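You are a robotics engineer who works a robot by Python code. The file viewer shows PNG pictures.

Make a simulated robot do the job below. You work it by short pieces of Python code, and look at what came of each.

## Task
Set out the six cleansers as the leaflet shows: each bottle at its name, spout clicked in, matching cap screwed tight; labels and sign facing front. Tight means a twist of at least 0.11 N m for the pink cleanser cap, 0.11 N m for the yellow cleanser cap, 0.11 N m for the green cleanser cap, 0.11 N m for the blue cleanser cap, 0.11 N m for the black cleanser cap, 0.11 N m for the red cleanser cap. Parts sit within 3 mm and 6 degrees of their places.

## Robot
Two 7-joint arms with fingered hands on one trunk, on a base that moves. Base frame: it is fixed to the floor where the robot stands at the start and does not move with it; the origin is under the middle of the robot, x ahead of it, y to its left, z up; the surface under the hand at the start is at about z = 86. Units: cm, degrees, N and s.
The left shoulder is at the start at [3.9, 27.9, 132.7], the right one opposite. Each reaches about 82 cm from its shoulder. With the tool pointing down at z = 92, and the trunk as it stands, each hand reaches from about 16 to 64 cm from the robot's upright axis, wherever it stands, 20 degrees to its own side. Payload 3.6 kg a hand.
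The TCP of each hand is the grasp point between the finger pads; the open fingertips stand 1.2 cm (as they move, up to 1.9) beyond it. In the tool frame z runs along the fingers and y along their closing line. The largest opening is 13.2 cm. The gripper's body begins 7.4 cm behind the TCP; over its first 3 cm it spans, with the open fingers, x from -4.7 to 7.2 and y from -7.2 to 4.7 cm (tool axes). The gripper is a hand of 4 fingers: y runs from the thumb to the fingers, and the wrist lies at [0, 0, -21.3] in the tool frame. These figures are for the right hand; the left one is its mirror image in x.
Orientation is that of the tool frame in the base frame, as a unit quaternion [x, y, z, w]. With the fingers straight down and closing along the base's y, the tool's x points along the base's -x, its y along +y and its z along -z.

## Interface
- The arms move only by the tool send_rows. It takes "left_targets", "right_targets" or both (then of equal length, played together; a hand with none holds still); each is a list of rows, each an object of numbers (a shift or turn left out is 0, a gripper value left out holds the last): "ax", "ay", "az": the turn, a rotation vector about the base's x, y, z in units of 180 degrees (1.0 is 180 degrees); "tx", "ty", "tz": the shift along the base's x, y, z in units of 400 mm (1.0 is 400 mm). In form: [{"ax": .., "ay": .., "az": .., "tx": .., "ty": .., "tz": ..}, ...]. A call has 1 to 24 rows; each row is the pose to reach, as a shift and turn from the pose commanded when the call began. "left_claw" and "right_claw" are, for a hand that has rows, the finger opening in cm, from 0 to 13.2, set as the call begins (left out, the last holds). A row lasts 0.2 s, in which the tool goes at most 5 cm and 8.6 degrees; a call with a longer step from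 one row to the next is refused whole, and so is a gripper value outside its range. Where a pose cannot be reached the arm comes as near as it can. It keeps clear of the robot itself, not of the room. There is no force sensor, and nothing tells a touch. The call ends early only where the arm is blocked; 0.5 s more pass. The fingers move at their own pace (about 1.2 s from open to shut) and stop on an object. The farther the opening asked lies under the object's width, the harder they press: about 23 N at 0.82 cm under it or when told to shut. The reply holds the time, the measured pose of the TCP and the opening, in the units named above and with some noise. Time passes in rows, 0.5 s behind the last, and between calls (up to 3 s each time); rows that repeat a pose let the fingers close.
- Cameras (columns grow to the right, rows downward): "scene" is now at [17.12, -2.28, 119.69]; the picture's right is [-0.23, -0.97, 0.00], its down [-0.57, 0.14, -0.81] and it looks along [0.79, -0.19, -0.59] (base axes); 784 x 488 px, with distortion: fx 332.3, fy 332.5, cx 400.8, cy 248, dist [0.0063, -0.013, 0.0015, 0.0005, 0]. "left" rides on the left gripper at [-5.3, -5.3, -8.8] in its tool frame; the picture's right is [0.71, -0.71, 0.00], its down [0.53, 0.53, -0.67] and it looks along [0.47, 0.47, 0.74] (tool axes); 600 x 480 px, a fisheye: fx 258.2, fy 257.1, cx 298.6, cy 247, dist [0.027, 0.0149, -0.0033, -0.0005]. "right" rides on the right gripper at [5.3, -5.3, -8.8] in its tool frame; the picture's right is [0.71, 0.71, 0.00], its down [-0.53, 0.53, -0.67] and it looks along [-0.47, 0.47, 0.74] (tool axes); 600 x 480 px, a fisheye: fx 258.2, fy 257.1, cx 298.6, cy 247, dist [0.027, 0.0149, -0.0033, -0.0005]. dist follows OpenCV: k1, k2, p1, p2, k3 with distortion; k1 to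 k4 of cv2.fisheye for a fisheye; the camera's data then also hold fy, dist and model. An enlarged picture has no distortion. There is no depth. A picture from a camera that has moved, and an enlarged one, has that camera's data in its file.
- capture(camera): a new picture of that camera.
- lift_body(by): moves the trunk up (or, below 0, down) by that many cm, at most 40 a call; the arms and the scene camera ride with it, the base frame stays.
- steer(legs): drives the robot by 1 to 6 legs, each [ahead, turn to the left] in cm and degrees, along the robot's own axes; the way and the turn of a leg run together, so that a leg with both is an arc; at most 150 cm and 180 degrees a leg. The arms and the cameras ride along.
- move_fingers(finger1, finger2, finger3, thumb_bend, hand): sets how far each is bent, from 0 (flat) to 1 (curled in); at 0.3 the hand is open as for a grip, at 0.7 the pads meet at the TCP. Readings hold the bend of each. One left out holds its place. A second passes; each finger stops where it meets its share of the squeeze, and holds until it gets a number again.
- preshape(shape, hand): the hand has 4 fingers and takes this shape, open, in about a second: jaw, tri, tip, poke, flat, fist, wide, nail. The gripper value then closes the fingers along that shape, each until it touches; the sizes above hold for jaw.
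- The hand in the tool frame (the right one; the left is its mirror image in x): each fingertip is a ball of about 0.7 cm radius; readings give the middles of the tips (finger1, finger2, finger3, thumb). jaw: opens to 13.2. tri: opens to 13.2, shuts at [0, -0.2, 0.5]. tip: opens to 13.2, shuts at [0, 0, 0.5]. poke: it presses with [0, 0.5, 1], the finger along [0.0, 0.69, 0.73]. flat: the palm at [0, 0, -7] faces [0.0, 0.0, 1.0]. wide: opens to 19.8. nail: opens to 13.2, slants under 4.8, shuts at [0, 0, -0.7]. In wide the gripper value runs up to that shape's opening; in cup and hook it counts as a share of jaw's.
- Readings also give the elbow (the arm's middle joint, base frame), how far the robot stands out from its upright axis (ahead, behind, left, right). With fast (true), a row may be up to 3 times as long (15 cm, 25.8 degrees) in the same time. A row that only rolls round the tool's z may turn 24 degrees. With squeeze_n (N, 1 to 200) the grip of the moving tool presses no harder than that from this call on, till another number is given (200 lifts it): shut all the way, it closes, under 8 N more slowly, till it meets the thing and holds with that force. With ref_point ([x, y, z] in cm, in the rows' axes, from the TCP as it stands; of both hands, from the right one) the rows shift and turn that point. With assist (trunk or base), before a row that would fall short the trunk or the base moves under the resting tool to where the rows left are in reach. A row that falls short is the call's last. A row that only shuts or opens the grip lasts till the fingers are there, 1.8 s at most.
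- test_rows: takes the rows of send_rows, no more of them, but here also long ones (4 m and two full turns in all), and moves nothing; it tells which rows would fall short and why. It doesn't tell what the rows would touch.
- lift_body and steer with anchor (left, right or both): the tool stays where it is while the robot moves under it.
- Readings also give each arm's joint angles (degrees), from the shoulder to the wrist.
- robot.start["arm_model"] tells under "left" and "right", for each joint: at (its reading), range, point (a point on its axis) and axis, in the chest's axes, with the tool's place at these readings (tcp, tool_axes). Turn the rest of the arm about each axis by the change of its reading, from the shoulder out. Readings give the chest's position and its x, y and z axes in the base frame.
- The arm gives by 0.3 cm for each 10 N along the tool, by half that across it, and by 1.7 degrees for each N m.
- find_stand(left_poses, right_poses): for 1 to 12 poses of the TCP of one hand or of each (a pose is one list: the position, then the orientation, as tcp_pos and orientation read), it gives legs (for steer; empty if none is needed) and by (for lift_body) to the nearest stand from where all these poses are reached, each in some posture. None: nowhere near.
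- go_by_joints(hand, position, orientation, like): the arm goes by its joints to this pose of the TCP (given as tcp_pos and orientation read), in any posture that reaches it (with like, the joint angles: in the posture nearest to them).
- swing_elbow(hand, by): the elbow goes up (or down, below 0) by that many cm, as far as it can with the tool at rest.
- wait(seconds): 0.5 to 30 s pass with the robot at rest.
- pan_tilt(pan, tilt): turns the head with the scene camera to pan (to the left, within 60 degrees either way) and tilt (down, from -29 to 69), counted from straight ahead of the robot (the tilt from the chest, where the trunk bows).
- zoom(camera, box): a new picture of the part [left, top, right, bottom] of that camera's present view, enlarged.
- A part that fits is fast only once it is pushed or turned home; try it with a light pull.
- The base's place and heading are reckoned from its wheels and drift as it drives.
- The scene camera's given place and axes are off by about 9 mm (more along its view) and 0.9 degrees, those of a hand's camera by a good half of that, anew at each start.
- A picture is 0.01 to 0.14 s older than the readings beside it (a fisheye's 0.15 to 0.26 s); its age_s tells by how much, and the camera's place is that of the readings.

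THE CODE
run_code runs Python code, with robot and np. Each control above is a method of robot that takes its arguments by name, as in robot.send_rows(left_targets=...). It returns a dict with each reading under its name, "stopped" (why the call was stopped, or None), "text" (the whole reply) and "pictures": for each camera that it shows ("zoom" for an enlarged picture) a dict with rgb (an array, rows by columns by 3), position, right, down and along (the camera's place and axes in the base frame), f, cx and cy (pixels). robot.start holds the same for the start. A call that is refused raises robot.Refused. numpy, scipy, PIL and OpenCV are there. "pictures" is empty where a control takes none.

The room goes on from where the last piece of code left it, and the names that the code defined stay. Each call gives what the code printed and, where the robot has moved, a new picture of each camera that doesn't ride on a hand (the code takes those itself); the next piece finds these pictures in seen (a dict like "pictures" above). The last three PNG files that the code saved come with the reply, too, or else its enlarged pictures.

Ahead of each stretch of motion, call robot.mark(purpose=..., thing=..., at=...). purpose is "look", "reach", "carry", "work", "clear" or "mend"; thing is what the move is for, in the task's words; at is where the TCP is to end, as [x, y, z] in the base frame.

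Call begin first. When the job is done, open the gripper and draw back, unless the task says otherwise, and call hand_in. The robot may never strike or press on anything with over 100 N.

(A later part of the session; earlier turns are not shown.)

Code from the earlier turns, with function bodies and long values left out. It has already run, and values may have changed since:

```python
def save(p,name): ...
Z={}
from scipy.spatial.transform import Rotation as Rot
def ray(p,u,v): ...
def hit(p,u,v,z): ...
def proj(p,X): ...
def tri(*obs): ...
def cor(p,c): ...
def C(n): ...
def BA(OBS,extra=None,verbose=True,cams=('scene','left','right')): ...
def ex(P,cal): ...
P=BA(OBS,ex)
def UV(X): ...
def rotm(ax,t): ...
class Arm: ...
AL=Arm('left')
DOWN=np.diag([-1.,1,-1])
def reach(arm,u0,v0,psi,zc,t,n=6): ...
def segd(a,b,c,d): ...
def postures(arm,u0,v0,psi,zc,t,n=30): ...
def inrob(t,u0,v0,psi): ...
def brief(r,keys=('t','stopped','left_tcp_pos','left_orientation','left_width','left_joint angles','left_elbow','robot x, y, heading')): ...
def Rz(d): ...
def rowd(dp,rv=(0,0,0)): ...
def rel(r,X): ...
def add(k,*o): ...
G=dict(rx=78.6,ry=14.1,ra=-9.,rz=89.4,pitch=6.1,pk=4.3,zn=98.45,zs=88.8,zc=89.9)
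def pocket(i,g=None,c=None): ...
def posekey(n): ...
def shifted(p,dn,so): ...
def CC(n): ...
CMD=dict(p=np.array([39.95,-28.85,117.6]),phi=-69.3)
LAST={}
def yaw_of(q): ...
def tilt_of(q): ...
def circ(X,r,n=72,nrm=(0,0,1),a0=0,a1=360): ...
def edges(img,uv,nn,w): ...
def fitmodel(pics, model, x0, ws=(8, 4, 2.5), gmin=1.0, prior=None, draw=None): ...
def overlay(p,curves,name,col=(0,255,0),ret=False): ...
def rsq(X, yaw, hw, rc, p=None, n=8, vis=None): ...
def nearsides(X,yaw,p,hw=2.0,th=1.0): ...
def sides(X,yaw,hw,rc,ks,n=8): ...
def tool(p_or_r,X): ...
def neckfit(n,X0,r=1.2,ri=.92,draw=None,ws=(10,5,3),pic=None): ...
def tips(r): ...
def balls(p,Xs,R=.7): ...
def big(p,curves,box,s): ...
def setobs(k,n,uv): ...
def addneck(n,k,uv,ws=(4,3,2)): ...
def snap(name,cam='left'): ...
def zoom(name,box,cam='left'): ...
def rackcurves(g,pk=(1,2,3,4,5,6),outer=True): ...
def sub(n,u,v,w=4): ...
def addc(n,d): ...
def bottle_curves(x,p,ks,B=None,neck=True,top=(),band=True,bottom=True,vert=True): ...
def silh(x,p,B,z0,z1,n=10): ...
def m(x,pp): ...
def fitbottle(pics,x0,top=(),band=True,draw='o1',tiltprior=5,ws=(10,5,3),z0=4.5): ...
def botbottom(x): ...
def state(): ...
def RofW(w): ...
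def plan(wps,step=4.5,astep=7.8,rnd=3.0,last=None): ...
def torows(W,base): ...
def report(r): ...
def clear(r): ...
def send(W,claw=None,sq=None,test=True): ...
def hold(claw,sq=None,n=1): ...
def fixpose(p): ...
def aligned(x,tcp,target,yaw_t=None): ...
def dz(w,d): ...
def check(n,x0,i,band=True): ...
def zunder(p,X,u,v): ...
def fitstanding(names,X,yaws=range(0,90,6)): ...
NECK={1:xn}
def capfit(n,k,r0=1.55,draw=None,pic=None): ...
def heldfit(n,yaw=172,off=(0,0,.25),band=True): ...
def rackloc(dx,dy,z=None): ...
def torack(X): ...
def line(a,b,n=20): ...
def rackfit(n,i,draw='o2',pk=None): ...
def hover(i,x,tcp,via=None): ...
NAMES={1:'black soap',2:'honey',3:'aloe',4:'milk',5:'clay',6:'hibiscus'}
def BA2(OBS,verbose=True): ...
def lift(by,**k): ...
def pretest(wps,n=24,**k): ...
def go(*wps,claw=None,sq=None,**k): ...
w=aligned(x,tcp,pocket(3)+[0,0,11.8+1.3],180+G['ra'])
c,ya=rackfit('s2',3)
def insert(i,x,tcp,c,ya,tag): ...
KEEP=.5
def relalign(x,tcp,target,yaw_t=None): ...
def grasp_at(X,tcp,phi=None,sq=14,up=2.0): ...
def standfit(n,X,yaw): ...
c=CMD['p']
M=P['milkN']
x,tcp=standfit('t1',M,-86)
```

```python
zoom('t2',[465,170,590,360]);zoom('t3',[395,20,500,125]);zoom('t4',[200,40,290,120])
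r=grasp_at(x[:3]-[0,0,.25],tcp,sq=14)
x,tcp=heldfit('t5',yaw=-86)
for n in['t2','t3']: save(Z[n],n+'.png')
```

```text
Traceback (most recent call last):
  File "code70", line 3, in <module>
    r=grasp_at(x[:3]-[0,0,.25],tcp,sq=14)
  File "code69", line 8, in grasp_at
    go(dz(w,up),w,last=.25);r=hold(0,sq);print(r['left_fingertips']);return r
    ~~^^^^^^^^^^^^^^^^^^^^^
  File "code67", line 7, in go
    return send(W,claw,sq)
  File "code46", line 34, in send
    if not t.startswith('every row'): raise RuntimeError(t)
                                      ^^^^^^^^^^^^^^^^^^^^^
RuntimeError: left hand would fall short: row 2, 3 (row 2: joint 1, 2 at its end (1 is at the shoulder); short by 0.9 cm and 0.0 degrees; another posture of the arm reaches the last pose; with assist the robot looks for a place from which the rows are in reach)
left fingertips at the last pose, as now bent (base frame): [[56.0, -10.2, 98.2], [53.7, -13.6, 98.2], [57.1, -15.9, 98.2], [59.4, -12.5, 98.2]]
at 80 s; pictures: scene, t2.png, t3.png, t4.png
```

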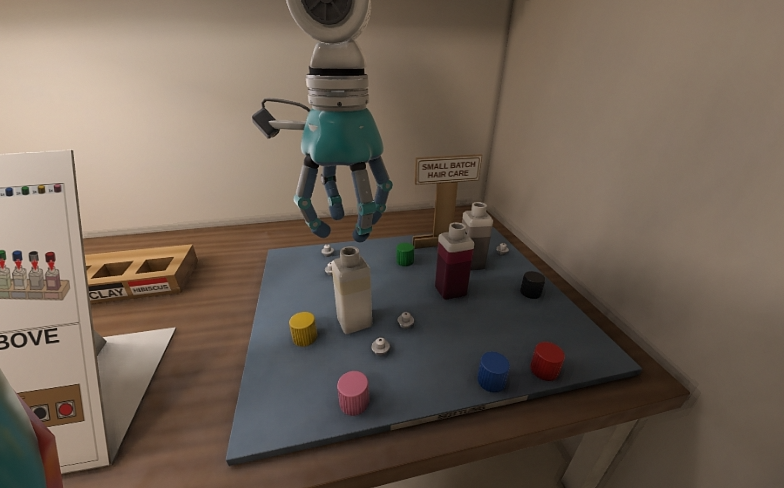

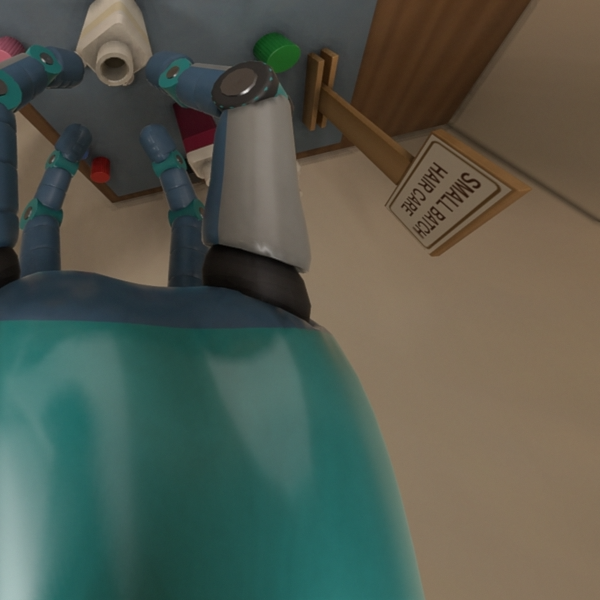

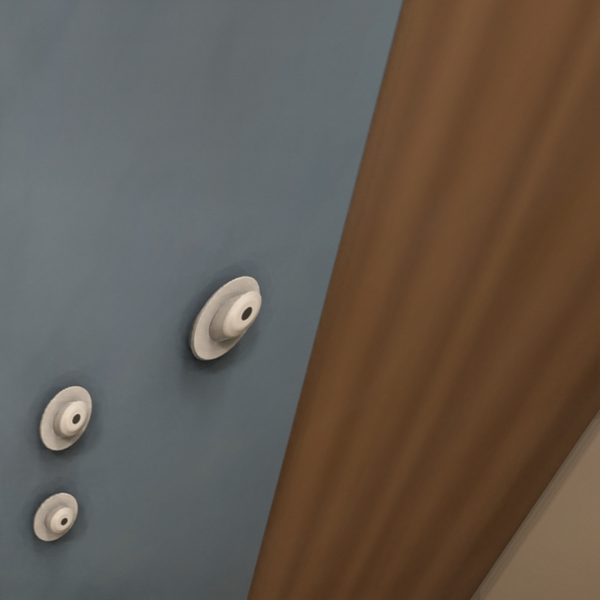

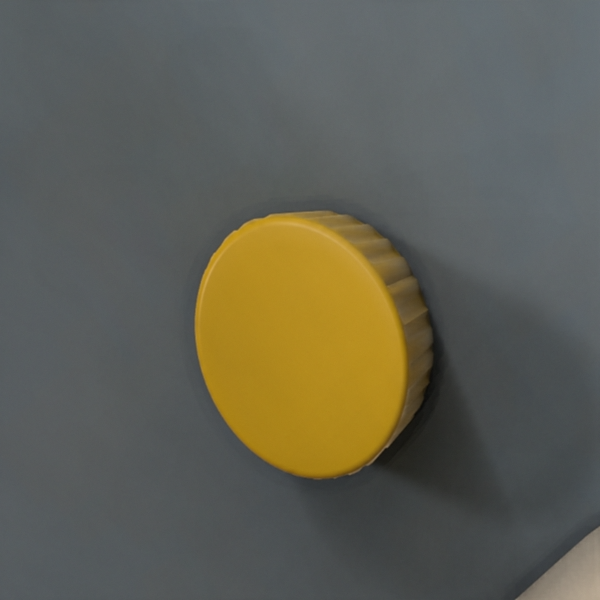

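```python
QS=np.array([[36.1,108.1,-58.7,114.1,-81.4,62.5,-38.1],[31.1,99.7,-62.2,109.8,-90,56.2,-35.3],[28.3,123,-80.4,101.7,-56.7,42.7,-49.8],[1.3,95.8,-134,37.2,45.1,70.7,-139.5],[-4.9,91.2,-125.6,34.6,44.3,66.6,-138.9],[64.9,33.4,-53.1,70.6,-111.1,94.8,-100.2],[61.1,31.3,-54.2,68.9,-114.3,91.1,-98.6],[24.4,129.5,-75.4,101.9,-49.3,46.7,-54.8],[40.4,114.2,-139.4,64.6,9.2,47.5,-122.1],[29.8,106.3,-138.3,61.9,25.1,48,-129.7],[-60.5,139.6,6.4,87.1,-31.4,39.4,129.8],[26.7,119.6,-113.6,77.4,-7.2,40.6,-105.4],[26.4,114.8,-116.1,77.1,-2.6,36,-107.6],[-59.4,146.2,28.7,115,-68.9,37.2,119.9]])
def jac(q):
    x,R,pts,axs=AL.fk(q);return np.r_[np.cross(axs,x-pts).T,axs.T]
def nullv(q): return np.linalg.svd(jac(q))[2][-1]
mid=AL.rg.mean(1);hr=(AL.rg[:,1]-AL.rg[:,0])/2
for q in QS:
    n=nullv(q);n*=np.sign(n[4]);u=(q-mid)/hr
    f=lambda g:round(float(n@g/np.linalg.norm(g)),2)
    print(n,f(q-mid),f(u/hr),f(u**3/hr),f(u**7/hr),f(q-AL.at))
def chestpose(w,r=None):
    r=r or LAST['r'];A=np.array(r['chest axes']);A=Rz(-69.4).as_matrix();o=np.array([8.28,6.12,131.1])
    return A.T@(np.array(w[:3])-o),A.T@(RofW(np.r_[w,np.zeros(6-len(w))]).as_matrix()@DOWN)
def simpath(q,W,k=0.,cost=2,wt=None,sub=3):
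    q=np.array(q,float);Wd=[]
    for a,b in zip(W[:-1],W[1:]): Wd+=[a+(b-a)*(i+1)/sub for i in range(sub)]
    Wi=np.diag(1/np.array(wt)) if wt is not None else np.eye(7)
    for w in Wd:
        p,Rt=chestpose(w)
        for it in range(3):
            x,R,pts,axs=AL.fk(q);J=np.r_[np.cross(axs,x-pts).T,axs.T*20];e=np.r_[p-x,Rot.from_matrix(Rt@R.T).as_rotvec()*20]
            Jp=Wi@J.T@np.linalg.inv(J@Wi@J.T+.01*np.eye(6));dq=np.degrees(Jp@e)
            if it==0: u=(q-mid)/hr;dq+=(np.eye(7)-Jp@J)@(-k*u**(cost-1)*hr)
            q=np.clip(q+dq,AL.rg[:,0],AL.rg[:,1])
    return q
def mk(*wps):
    sv=dict(CMD);w=np.r_[wps[0],np.zeros(6-len(wps[0]))];CMD.update(p=w[:3],phi=w[3],tilt=w[4:]);W=np.r_[[w],plan(wps[1:])];CMD.update(sv);return W
cases=[([79.3,49.6,-58.9,103.2,-87,100.5,-20.4],mk([39.95,-28.85,117.6,-69.3],[66,-6.5,112,-38],[68.8,-4.1,106,-35]),QS[0]),
(QS[4],mk([83.1,46.1,98.5,-3.3],[83.1,46.1,104.5,-3.3],[77,12,107,-25],[49,-33,106,-118],[45.85,-38.15,103.5,-123]),QS[5]),
(QS[6],mk([45.5,-37.8,98.8,-121],[45.5,-37.8,106,-121],[49,-30,113,-105],[72,2,113,-25],[78,14,109,-2]),QS[7]),
(QS[12],mk([81.1,33.5,98.6,4],[81.1,33.5,104.5,4],[76,10,105.5,25],[56.4,-12.9,103.3,101]),QS[13])]
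for k in(0,.02,.1):
    for q0,W,q1 in cases: print(k,simpath(q0,W,k).round(),q1)
```

```text
[-0.69 -0.02  0.73 -0.02  0.01  0.04  0.  ] -0.23 -0.11 -0.1 -0.04 0.32
[ 0.64  0.07 -0.75  0.02  0.06 -0.15  0.  ] 0.17 0.08 0.1 0.02 -0.23
[-0.74  0.03  0.58 -0.01  0.28 -0.14 -0.14] -0.31 -0.13 -0.13 -0.03 0.41
[ 0.38 -0.1  -0.79 -0.02  0.44  0.11 -0.11] 0.57 0.38 0.66 0.78 0.44
[ 0.34 -0.09 -0.78 -0.02  0.49  0.11 -0.12] 0.56 0.37 0.6 0.73 0.44
[ 0.29  0.23 -0.64  0.01  0.54 -0.38  0.15] -0.42 -0.44 -0.54 -0.47 -0.37
[ 0.29  0.22 -0.64  0.01  0.54 -0.37  0.17] -0.43 -0.45 -0.56 -0.51 -0.4
[-0.73  0.06  0.47 -0.01  0.39 -0.2  -0.23] -0.2 -0.05 -0.02 0.05 0.57
[-0.75 -0.05  0.62  0.04  0.2   0.01 -0.1 ] -0.34 -0.29 -0.52 -0.61 0.01
[ 0.63 -0.06 -0.75 -0.04  0.17  0.04 -0.1 ] 0.52 0.39 0.68 0.75 0.28
[ 0.08  0.32 -0.42  0.01  0.69 -0.18 -0.46] -0.38 -0.05 0.09 0.13 -0.11
[-0.73 -0.05  0.54  0.02  0.35 -0.02 -0.2 ] -0.16 -0.12 -0.31 -0.44 0.3
[-0.73 -0.02  0.64  0.02  0.2  -0.01 -0.11] -0.27 -0.18 -0.43 -0.59 0.15
[ 0.34  0.36 -0.56  0.02  0.46 -0.41 -0.26] -0.49 -0.15 0.06 0.15 -0.26
0 [ 39. 108. -62. 114. -82.  62. -38.] [ 36.1 108.1 -58.7 114.1 -81.4  62.5 -38.1]
0 [ -66.  147.   56.   79.  -54.   50. -104.] [  64.9   33.4  -53.1   70.6 -111.1   94.8 -100.2]
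0 [-43.  71.  48.  99. -99.  98. -39.] [ 24.4 129.5 -75.4 101.9 -49.3  46.7 -54.8]
0 [-57. 147.  25. 116. -66.  34. 119.] [-59.4 146.2  28.7 115.  -68.9  37.2 119.9]
0.02 [ 34. 108. -57. 114. -81.  63. -38.] [ 36.1 108.1 -58.7 114.1 -81.4  62.5 -38.1]
0.02 [ -66.  147.   55.   79.  -53.   50. -105.] [  64.9   33.4  -53.1   70.6 -111.1   94.8 -100.2]
0.02 [ 24. 130. -75. 102. -49.  47. -55.] [ 24.4 129.5 -75.4 101.9 -49.3  46.7 -54.8]
0.02 [-56. 147.  23. 116. -64.  32. 117.] [-59.4 146.2  28.7 115.  -68.9  37.2 119.9]
0.1 [ 20. 107. -42. 113. -81.  64. -38.] [ 36.1 108.1 -58.7 114.1 -81.4  62.5 -38.1]
0.1 [ 79.  40. -81.  72. -89.  78. -97.] [  64.9   33.4  -53.1   70.6 -111.1   94.8 -100.2]
0.1 [ 12. 131. -68. 102. -42.  43. -60.] [ 24.4 129.5 -75.4 101.9 -49.3  46.7 -54.8]
0.1 [-52. 147.  12. 117. -46.  23. 104.] [-59.4 146.2  28.7 115.  -68.9  37.2 119.9]
at 80 s; pictures: none, as the robot has not moved
```

```python
lift(-4.55)
r=hold(0,14);print(r['left_fingertips'])
x,tcp=heldfit('t5',yaw=-86)
robot.mark(purpose='carry',thing='milk bottle',at=list(pocket(4)+[0,0,9.1]))
lift(4.7)
x,tcp=heldfit('t6',yaw=x[3],off=x[:3]-tcp)
w=aligned(x,tcp,pocket(4)+[0,0,11.8+1.3],180+G['ra']);print(w)
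path=[[59,-10.5,105.5,90],[76,8,105.5,25],np.r_[w[:2]-[.4,2.5],w[2]+1.2,w[3:]],w]
print(pretest(path+[dz(w,-4)]))
```

```text
t 80.4 stop the arm was blocked; the commanded pose is now the measured one cmd [ 56.43 -12.92  98.75 101.     0.     0.  ] err [ 0.04 -0.11  4.29] rot [-0.   -0.   -0.04] w 4.58 
   q [-59.0, 146.9, 27.8, 115.0, -68.1, 36.4, 119.4] elb [59.64, 4.51, 147.17] clr 27.3
chest [8.15, 6.35, 131.05]
t 82.5 stop None cmd [ 56.43 -12.92  98.75 101.     0.     0.  ] err [ 0.04 -0.08  4.26] rot [-0.   -0.   -0.04] w 0.0 
   q [-59.0, 146.9, 27.8, 115.0, -68.1, 36.4, 119.4] elb [59.64, 4.51, 147.17] clr 27.3
[[-0.7, -0.06, 0.67], [-0.09, 0.67, 0.69], [0.77, -0.02, 0.56], [0.07, -0.75, 0.75]]
held [ 56.24 -13.19 102.84 -85.5    1.66  -1.55] 0.5 rel [-0.33 -0.18 -0.1 ] foot [ 56.56 -12.85  91.05]
t 83.7 stop None cmd [ 56.43 -12.92 103.45 101.     0.     0.  ] err [ 0.03 -0.34  4.28] rot [ 0.07  0.09 -0.04] w 0.0 
   q [-59.6, 146.7, 28.4, 114.7, -68.4, 36.8, 119.5] elb [59.89, 4.85, 151.57] clr 30.3
chest [8.15, 6.2, 135.68]
held [ 55.99 -13.77 107.39 -86.14   0.59   0.13] 0.49 rel [-0.54 -0.45 -0.28] foot [ 55.96 -13.65  95.6 ]
[ 80.72  26.71 103.1   -1.09  -0.     0.6 ]
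('every row is in reach', 17)
at 84 s; pictures: scene, t5.png, t6.png, o1.png
```

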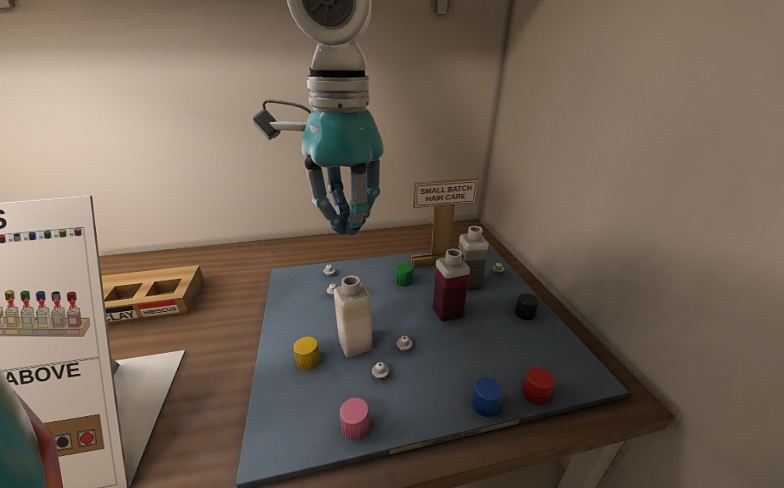

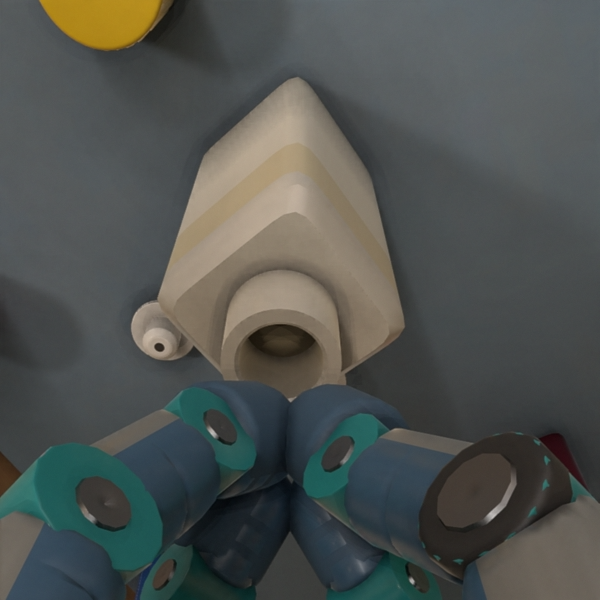

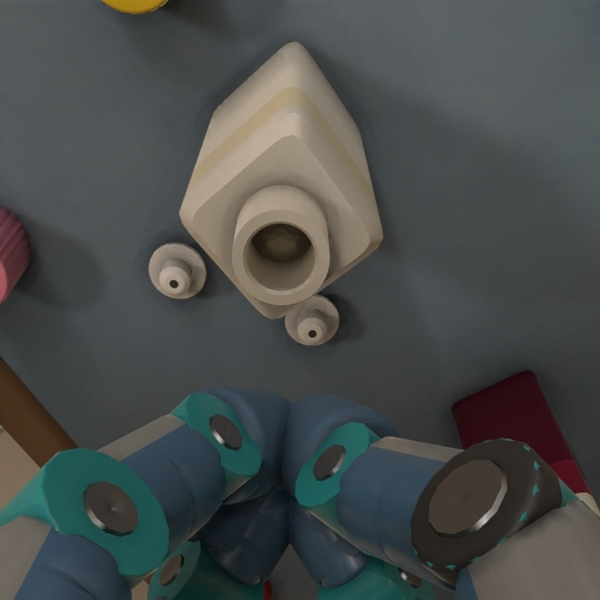

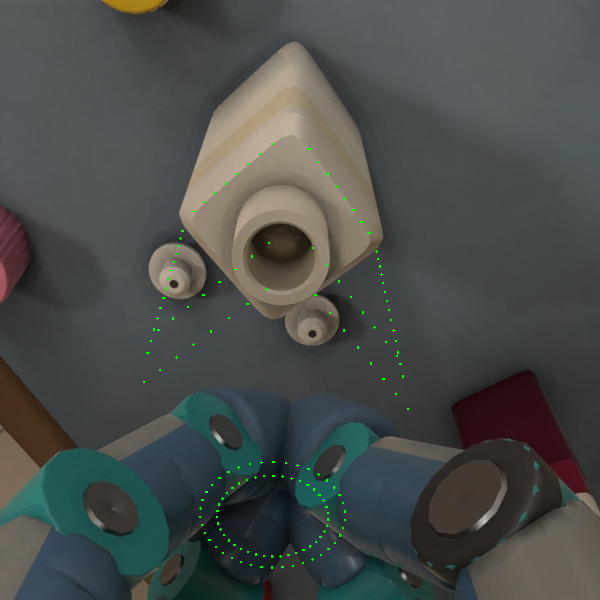

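```python
r=LAST['r'];CMD['p']=np.array([56.47,-13.1,107.72])
def lift(by,**k):
    r=robot.lift_body(by=by,**k)
    if r['stopped']: report(r);raise RuntimeError(r['stopped'])
    if not k: CMD['p']=CMD['p']+[0,0,by]
    report(r);print('chest',r['chest position']);return r
ZC=135.7
def chestpose(w,zc=None):
    A=Rz(-69.4).as_matrix();o=np.array([8.28,6.12,zc or ZC])
    return A.T@(np.array(w[:3])-o),A.T@(RofW(np.r_[w,np.zeros(6-len(w))]).as_matrix()@DOWN)
def tobase(X,zc=None): return Rz(-69.4).apply(X)+[8.28,6.12,zc or ZC]
q0=np.array(r['left_joint angles']);print(tobase(AL.fk(q0)[0]),r['left_tcp_pos'])
for seed in([60,80,-70,115,-100,70,100],[30,85,-40,115,-100,70,100],[0,90,-10,115,-100,70,100],[90,70,-100,115,-100,60,110]):
    q1,e=AL.ik(*chestpose([56.45,-12.95,106,101]),seed);print(q1.round(),e,'elbow',tobase(AL.fk(q1)[2][3]))
    print('  ',np.array([tobase(AL.fk(q0+(q1-q0)*t)[0]) for t in(.15,.3,.5,.7,.85)]).round(1).tolist())
```

```text
[ 56.61 -13.29 107.93] [56.46, -13.26, 107.73]
[ 53.  86. -72. 122. -98.  70. 130.] 0.001969248145925074 elbow [ 67.05  11.91 137.62]
   [[64.5, -10.2, 112.5], [68.6, -6.6, 114.3], [69.1, -4.2, 112.4], [65.2, -6.1, 108.6], [60.8, -9.4, 106.6]]
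[  32.   79.  -44.  121. -103.   82.  128.] 0.0011853014299488028 elbow [ 66.72  13.71 131.83]
   [[63.6, -10.3, 112.0], [67.5, -6.9, 113.7], [68.4, -4.3, 112.3], [65.4, -5.6, 108.9], [61.3, -8.8, 106.8]]
[  23.   72.  -30.  121. -107.   91.  125.] 2.931412720372623e-05 elbow [ 65.75  14.45 127.41]
   [[63.4, -10.3, 111.9], [67.2, -6.8, 113.5], [68.2, -4.1, 112.2], [65.5, -5.2, 108.8], [61.5, -8.5, 106.7]]
[  80.   86. -105.  122.  -95.   58.  132.] 0.006282121599687599 elbow [ 66.36   9.35 142.85]
   [[65.8, -9.8, 113.2], [70.2, -5.7, 114.7], [69.5, -4.0, 111.6], [64.0, -7.3, 107.2], [59.2, -10.6, 105.7]]
at 84 s; pictures: none, as the robot has not moved
```

```python
def quat(w): return [float(v) for v in (RofW(np.r_[w,np.zeros(6-len(w))])*Rot.from_matrix(DOWN)).as_quat()]
robot.mark(purpose='mend',thing='milk bottle',at=[56.45,-12.95,106.5])
w=np.array([56.45,-12.95,106.5,101,0,0])
r=robot.go_by_joints(hand='left',position=[float(v) for v in w[:3]],orientation=quat(w),like=[53,86,-72,122,-98,70,130])
CMD.update(p=w[:3].copy(),phi=101.,tilt=np.zeros(2));report(r);assert not r['stopped']
robot.mark(purpose='reach',thing='milk bottle',at=[56.45,-12.95,98.7])
r=go([56.45,-12.95,103.3,101],claw=4.6)
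x,tcp=standfit('t7',P['milkN'],-86)
```

```text
t 88.7 stop None cmd [ 56.45 -12.95 106.5  101.     0.     0.  ] err [ 0.04 -0.11 -0.04] rot [-0.02  0.16  0.2 ] w 0.0 
   q [56.1, 86.7, -73.3, 122.3, -96.6, 69.8, 129.9] elb [66.95, 12.02, 138.27] clr 23.8
t 89.6 stop None cmd [ 56.45 -12.95 103.3  101.     0.     0.  ] err [-0.04  0.03 -0.06] rot [0.06 0.25 0.03] w 4.35 
   q [53.0, 83.9, -74.8, 120.1, -100.7, 67.1, 130.5] elb [67.0, 11.54, 136.2] clr 21.6
stand [ 56.47 -13.06  98.71 -86.04  -0.    -0.  ] 0.81 tcp [ 56.45 -13.09 103.26] d [ 0.02  0.03 -4.56]
at 90 s; pictures: scene, t7.png, o1.png
```

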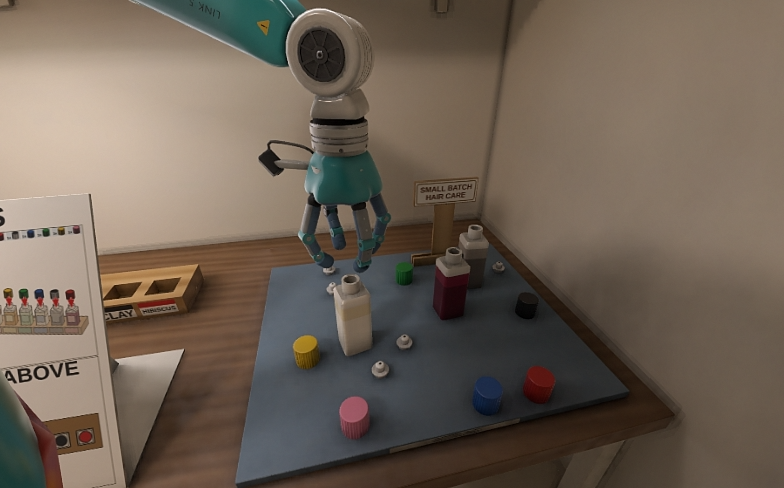

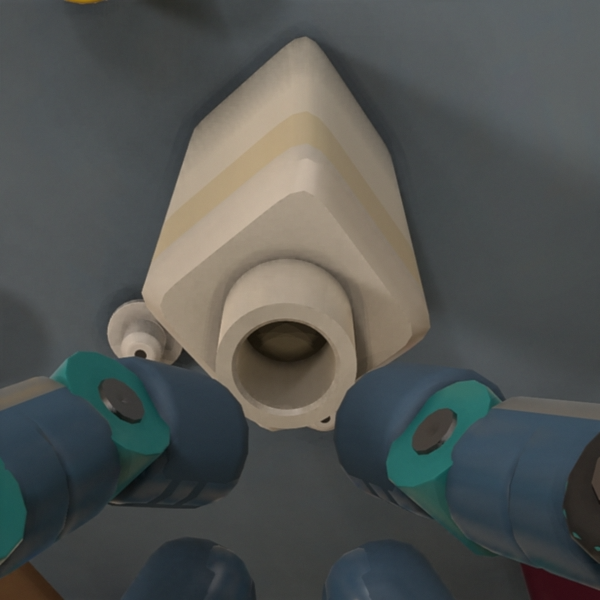

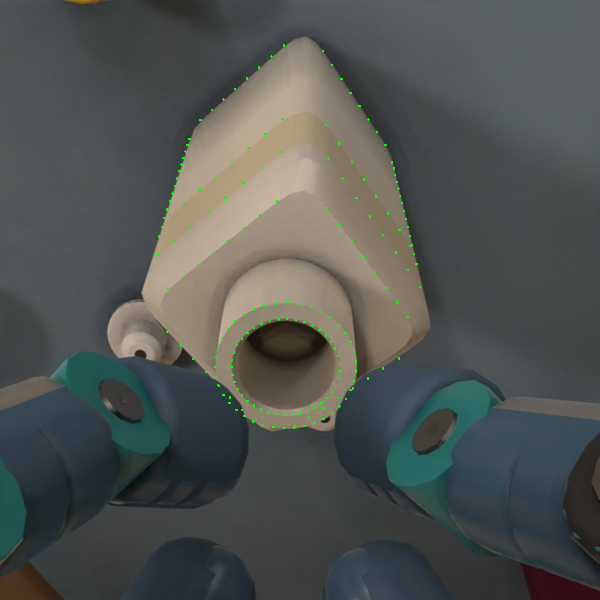

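```python
def settle():
    r=robot.wait(seconds=.5);LAST['r']=r;print('settled err',np.array(r['left_tcp_pos'])-CMD['p'],'w',r['left_width']);return r
settle();x,tcp=standfit('t7',x,-86)
r=grasp_at(x[:3]-[0,0,.25],tcp,sq=14);assert 1.6<r['left_width']<2.6
x,tcp=heldfit('t8',yaw=-86)
w=aligned(x,tcp,pocket(4)+[0,0,11.8+1.3],180+G['ra']);print(w)
c=CMD['p'];path=[[c[0],c[1],104.5,101],[61,-8.5,105.5,85],[76,8,105.5,25],np.r_[w[:2]-[.4,2.5],w[2]+1.2,w[3:]],w]
print(pretest(path+[dz(w,-4)]))
```

```text
settled err [-0.09 -0.08  0.05] w 4.59
stand [ 56.43 -13.02  99.   -86.26  -0.     0.  ] 0.84 tcp [ 56.4  -13.08 103.33] d [ 0.03  0.06 -4.33]
t 91.0 stop None cmd [ 56.46 -12.96  98.73 101.     0.     0.  ] err [ 0.01 -0.01 -0.08] rot [0.06 0.25 0.03] w 4.59 
   q [48.8, 79.3, -76.6, 115.6, -106.0, 63.5, 130.9] elb [67.09, 10.38, 133.65] clr 19.1
t 92.5 stop None cmd [ 56.46 -12.96  98.73 101.     0.     0.  ] err [-0.02 -0.01 -0.04] rot [0.06 0.25 0.03] w 1.88 
   q [48.9, 79.4, -76.6, 115.7, -106.0, 63.5, 130.9] elb [67.09, 10.38, 133.65] clr 19.1
[[-1.88, 0.04, 0.63], [0.03, 1.74, 0.57], [1.58, -0.02, 0.55], [-0.02, -1.63, 0.54]]
held [ 56.47 -13.07  98.98 -87.1    0.4    0.02] 0.93 rel [-0.03 -0.01  0.28] foot [ 56.47 -12.98  87.18]
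[ 80.39  27.31 102.55  -0.13   0.06   0.39]
('every row is in reach', 18)
at 92 s; pictures: scene, t7.png, t8.png, o1.png
```

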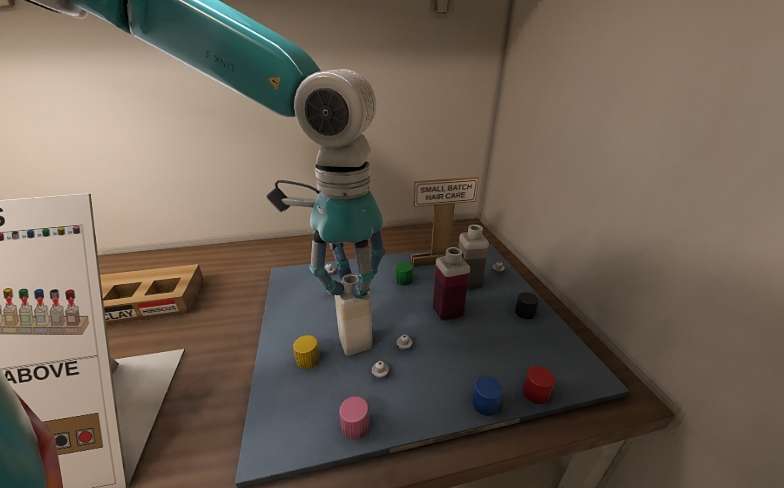

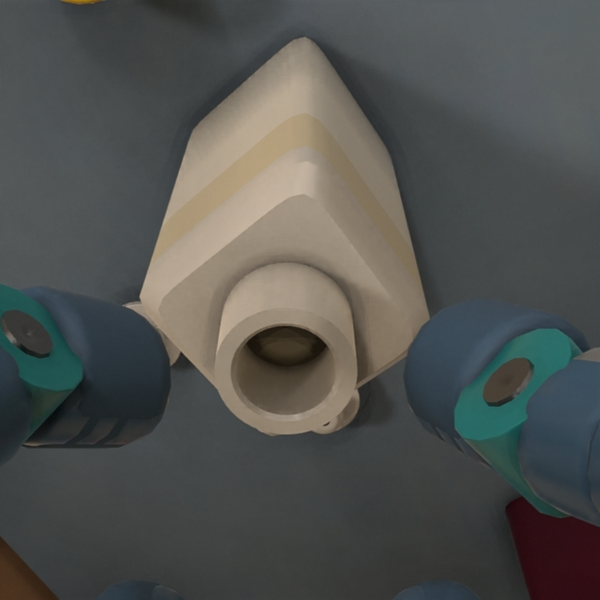

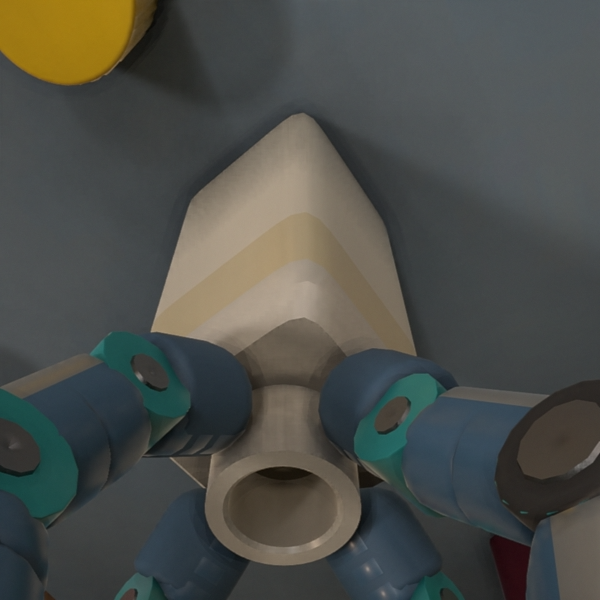

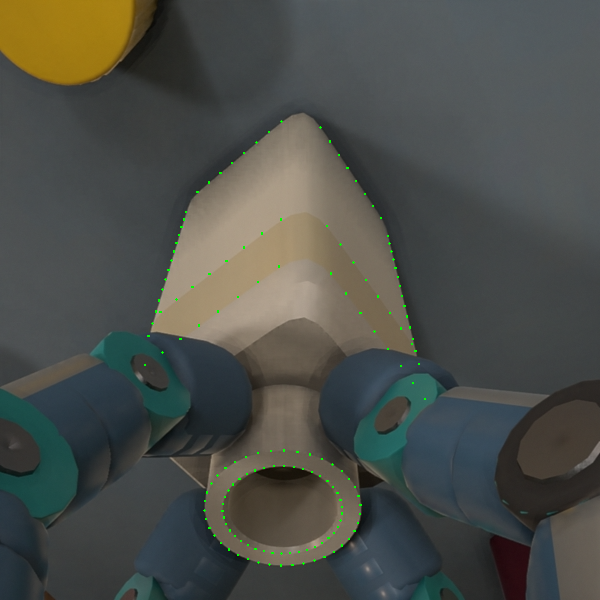

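```python
robot.mark(purpose='carry',thing='milk bottle',at=list(pocket(4)+[0,0,9.1]))
r=go(*path,last=.25);settle()
x,tcp=heldfit('u1',off=[0,0,.28]);zoom('u2',[200,20,400,220]);c,ya=rackfit('u2',4);print('foot-pocket',botbottom(x)-c,x[3]-180-ya)
```

```text
t 96.6 stop None cmd [ 80.39  27.31 102.55  -0.13   0.06   0.39] err [-0.08  0.04 -0.11] rot [-0.18 -0.05  0.13] w 1.75 
   q [35.3, 116.5, -113.6, 83.8, -23.0, 34.1, -91.2] elb [62.34, 25.98, 146.31] clr 20.0
settled err [-0.1   0.03 -0.1 ] w 1.75
held [ 80.31  27.35 102.73 168.33  -0.09   1.48] 0.9 rel [0.   0.02 0.3 ] foot [80.01 27.33 90.93]
rack offset [-0.15 -0.04  0.07  0.07] 0.92
foot-pocket [-0.23  0.03  1.13] -3.5115533381792545
at 97 s; pictures: scene, o1.png, u2.png, o2.png
```

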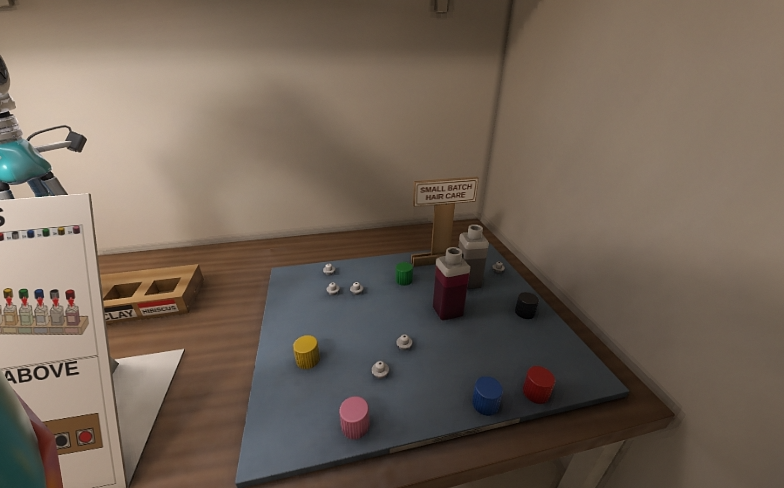

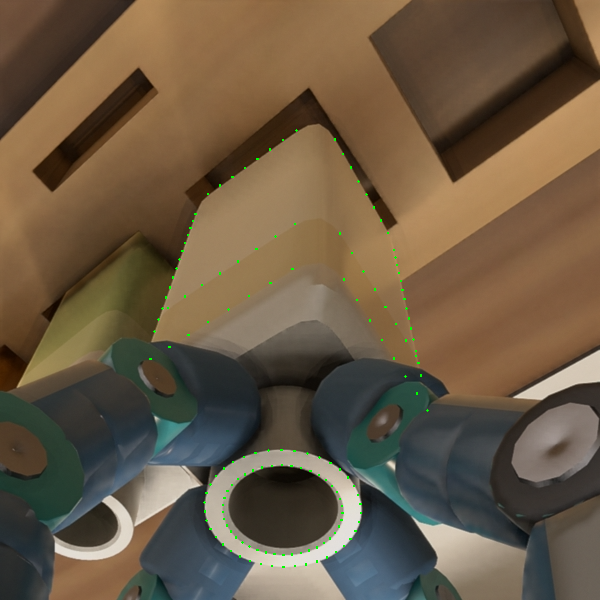

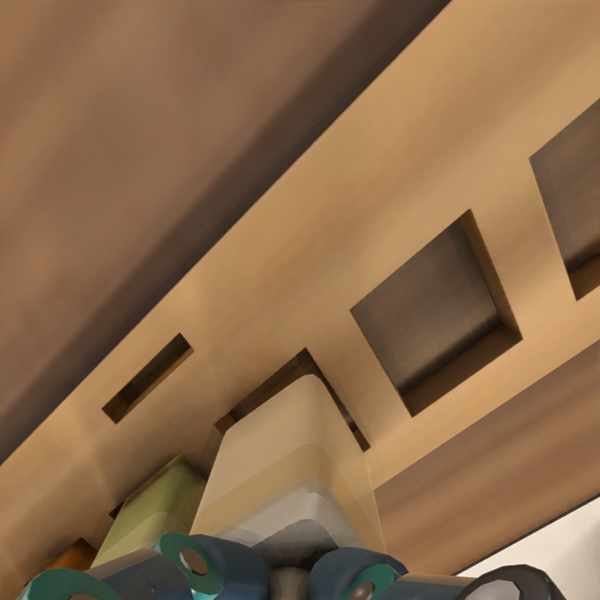

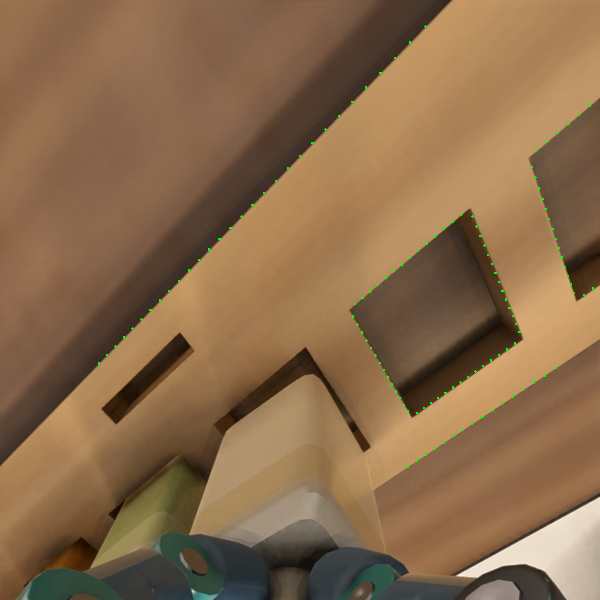

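```python
addc('u2',dict(slotBL=(102,409),slotFL=(116,424),slotFR=(194,350),slotBR=(180,333),p5BL=(350,309),p5BR=(470,208),p5FL=(413,417),p5FR=(522,339),p6BL=(529,157),p6FL=(576,300)))
if insert(4,x,tcp,c,ya,'u3'):
    c=CMD['p'];M=P['clayN']
    for zz in(108.5,103.3,98.6):
        print(zz,pretest([[c[0],c[1],104.5,CMD['phi']],[75,8,106,-25],[64,-25,108.5,-85],[M[0],M[1],108.5,-94],[M[0],M[1],zz,-94]]))
```

```text
t 98.6 stop None cmd [ 80.29  27.27 100.51   3.38   0.22  -1.07] err [ 0.02 -0.07  0.05] rot [ 0.04  0.05 -0.29] w 1.75 
   q [34.3, 114.2, -114.4, 84.2, -21.2, 29.7, -89.0] elb [62.79, 25.24, 145.14] clr 18.5
neck [ 80.32  27.18 100.92] over rack 11.12 slip 0.05 off [ 0.08 -0.12]
t 99.7 stop None cmd [80.25 27.32 98.61  3.38  0.22 -1.07] err [ 0.03 -0.27  0.12] rot [ 0.04 -0.07  0.29] w 1.75 
   q [33.5, 111.0, -115.7, 82.6, -17.2, 27.9, -91.3] elb [63.54, 24.54, 143.78] clr 17.5
t 100.9 stop None cmd [80.25 27.32 98.61  3.38  0.22 -1.07] err [ 0.02 -0.23  0.08] rot [ 0.04 -0.07  0.29] w 4.18 
   q [33.4, 110.9, -115.8, 82.6, -16.9, 27.8, -91.6] elb [63.54, 24.54, 143.78] clr 17.5
placed neck [80.29 27.22 98.9 ] 0.9 [ 0.05 -0.07  9.1 ]
108.5 ('every row is in reach', 18)
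103.3 ('every row is in reach', 19)
98.6 ('every row is in reach', 20)
at 101 s; pictures: scene, u3a.png, u3b.png, o1.png
```

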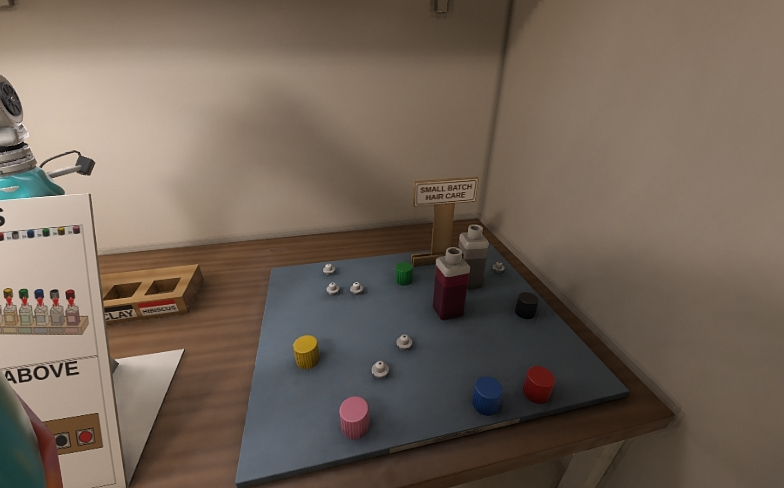

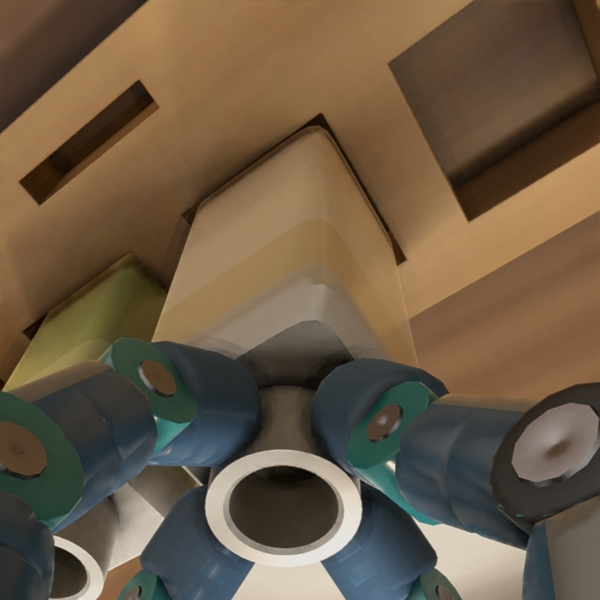

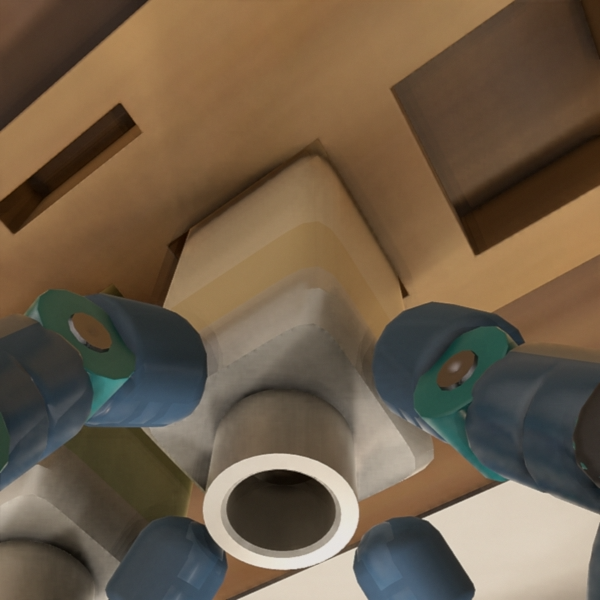

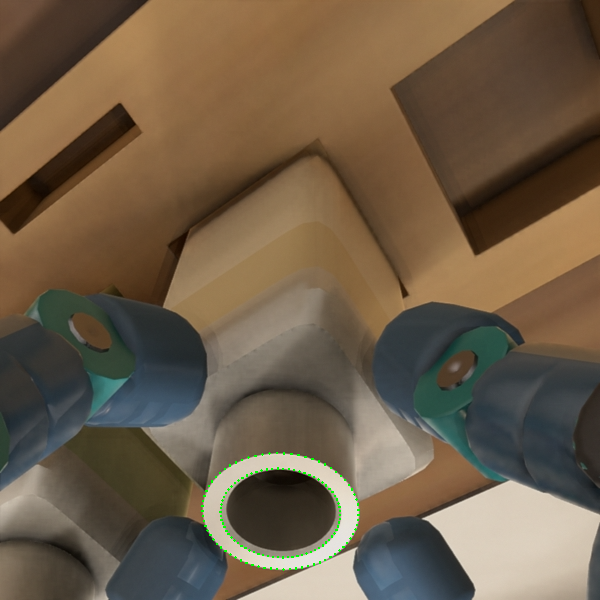

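```python
robot.mark(purpose='reach',thing='clay bottle',at=[63.7,-36.8,98.7])
c=CMD['p'];M=P['clayN']
r=go([c[0],c[1],104.5,CMD['phi']],[75,8,105.5,-25],[64,-28,105.5,-85],[M[0],M[1],103.3,-94],claw=4.6);settle()
x,tcp=standfit('v1',M,77.9);snap('L13');print(pretest([[*x[:2],98.7,-94]]))
```

```text
t 105.1 stop None cmd [ 63.54 -36.8  103.3  -94.     0.     0.  ] err [ 0.1  -0.07 -0.24] rot [ 0.01  0.16 -0.13] w 4.59 
   q [70.9, 41.7, -75.7, 42.4, -89.2, 76.7, -101.2] elb [57.19, -9.25, 131.1] clr 28.5
settled err [ 0.08 -0.09 -0.22] w 4.59
stand [ 63.49 -36.6   98.91  76.88   0.    -0.  ] 0.75 tcp [ 63.67 -36.91 103.09] d [-0.19  0.31 -4.18]
('every row is in reach', 3)
at 106 s; pictures: scene, v1.png, o1.png, L13.png
```

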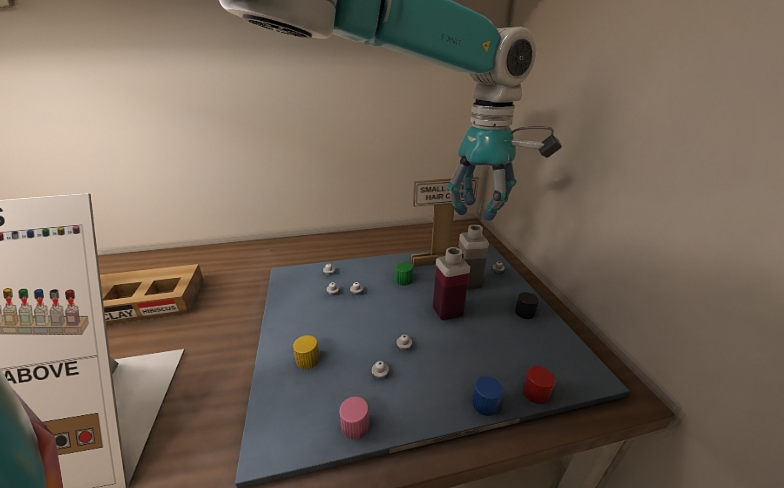

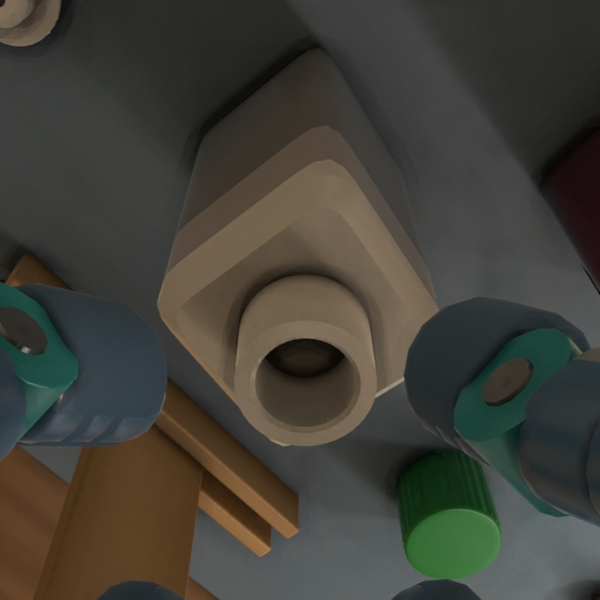

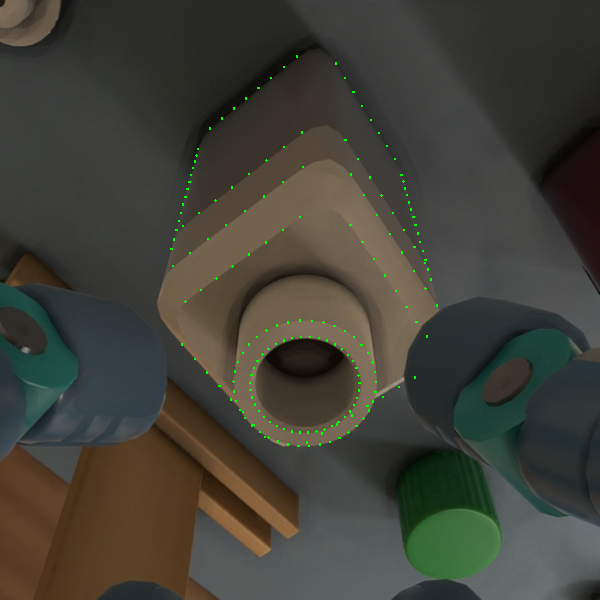

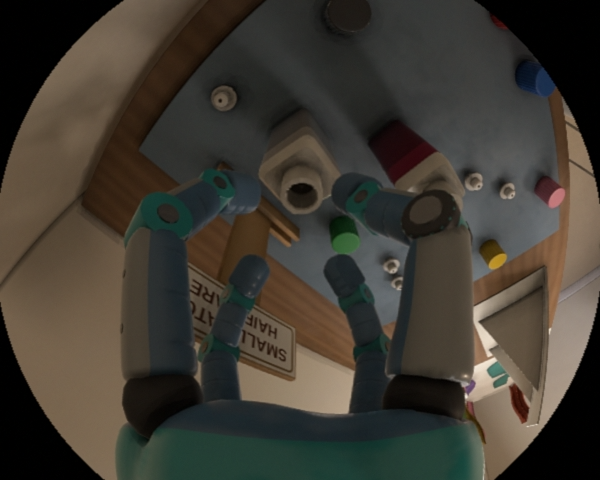

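```python
zoom('v2',[175,190,325,390]);zoom('v3',[190,65,260,135]);zoom('v4',[310,0,390,60])
r=grasp_at(x[:3]-[0,0,.25],tcp,sq=14);assert 1.6<r['left_width']<2.6
x,tcp=heldfit('v5',yaw=77)
w=aligned(x,tcp,pocket(5)+[0,0,11.8+1.3],180+G['ra']);print(w)
c=CMD['p'];path=[[c[0],c[1],111.5,-94],[66,-24,113,-70],[76,8,108,-12],np.r_[w[:2]-[.4,2.5],w[2]+1.2,w[3:]],w]
print(pretest(path+[dz(w,-4)]))
for n in['v2','v3']: save(Z[n],n+'.png')
```

```text
t 106.7 stop None cmd [ 63.42 -36.55  98.76 -94.     0.     0.  ] err [ 0.03 -0.02 -0.09] rot [0.01 0.16 0.03] w 4.59 
   q [67.7, 37.5, -76.1, 36.3, -89.7, 72.6, -103.9] elb [56.03, -9.95, 129.12] clr 27.9
t 108.5 stop None cmd [ 63.42 -36.55  98.76 -94.     0.     0.  ] err [ 0.03 -0.02 -0.09] rot [0.01 0.16 0.03] w 1.81 
   q [67.7, 37.5, -76.1, 36.3, -89.7, 72.6, -103.9] elb [56.03, -9.95, 129.12] clr 27.9
[[-1.61, -0.01, 0.53], [0.0, 1.71, 0.54], [1.55, -0.05, 0.45], [0.03, -1.42, 0.49]]
held [ 63.61 -36.56  98.95  74.39  -0.    -0.11] 0.89 rel [0.04 0.02 0.32] foot [ 63.63 -36.57  87.15]
[ 79.53  21.15 102.51   3.38  -0.11  -0.01]
('every row is in reach', 20)
at 109 s; pictures: scene, o1.png, v2.png, v3.png
```

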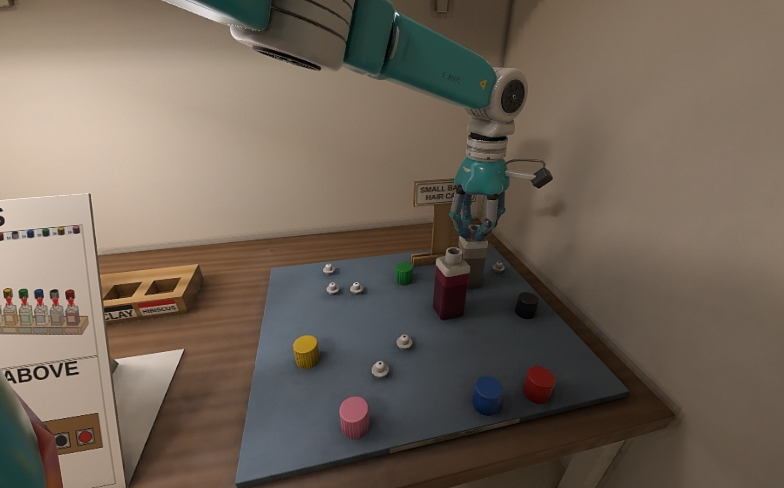

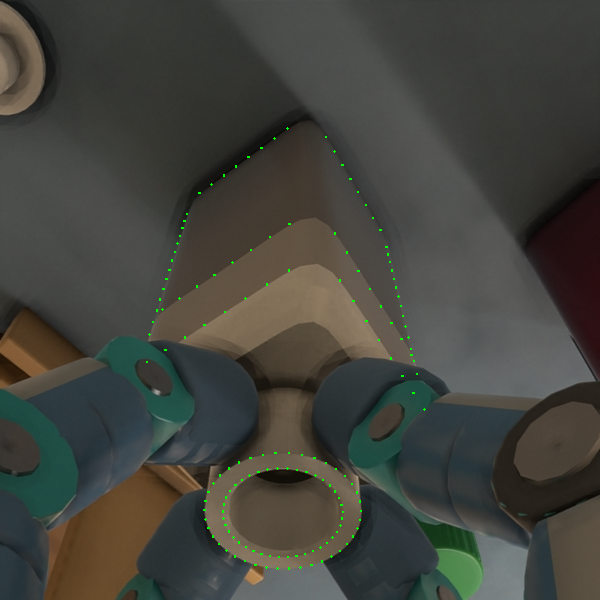

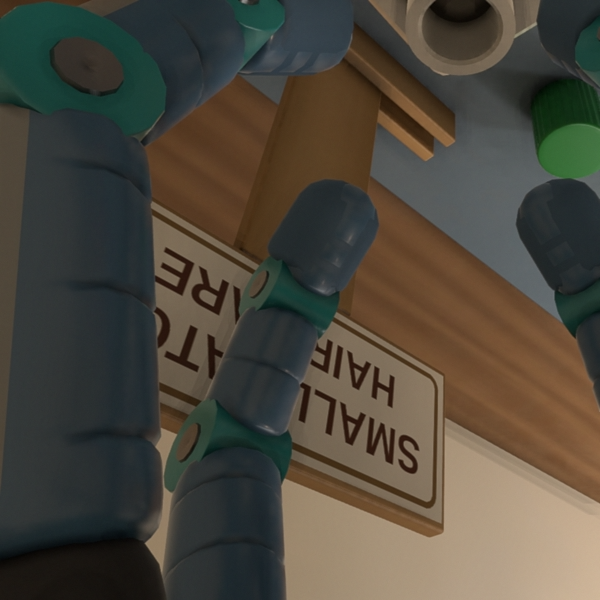

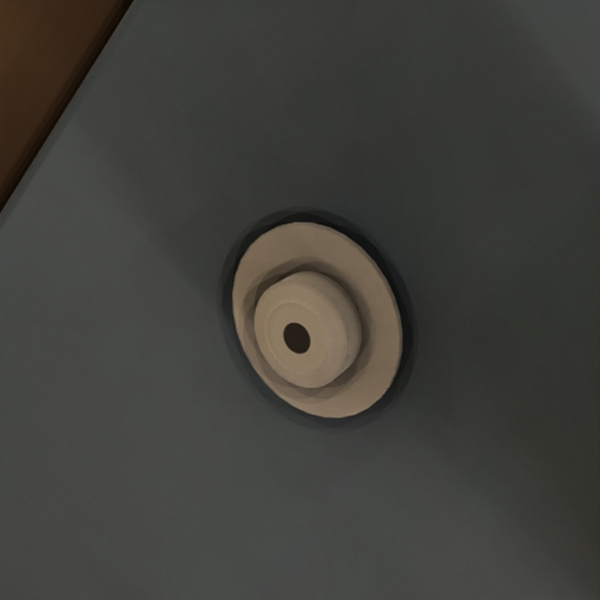

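```python
robot.mark(purpose='carry',thing='clay bottle',at=list(pocket(5)+[0,0,9.1]))
r=go(*path,last=.25);settle()
x,tcp=heldfit('w1',off=[0,0,.3]);zoom('w2',[200,20,400,220]);c,ya=rackfit('w2',5);print('foot-pocket',botbottom(x)-c,x[3]-180-ya)
```

```text
t 112.8 stop None cmd [ 79.53  21.15 102.51   3.38  -0.11  -0.01] err [ 0.05 -0.03 -0.21] rot [ 0.34  0.02 -0.06] w 1.82 
   q [36.5, 116.7, -104.7, 90.9, -42.7, 33.3, -65.4] elb [62.44, 25.57, 146.9] clr 19.9
settled err [ 0.03 -0.04 -0.16] w 1.82
held [ 79.55  21.04 102.68 170.42   1.59   0.35] 0.89 rel [0.   0.03 0.32] foot [79.48 21.37 90.88]
rack offset [-0.07 -0.13  0.07  0.  ] 1.0
foot-pocket [0.04 0.3  1.09] -1.3551840482672315
at 113 s; pictures: scene, o1.png, w2.png, o2.png
```

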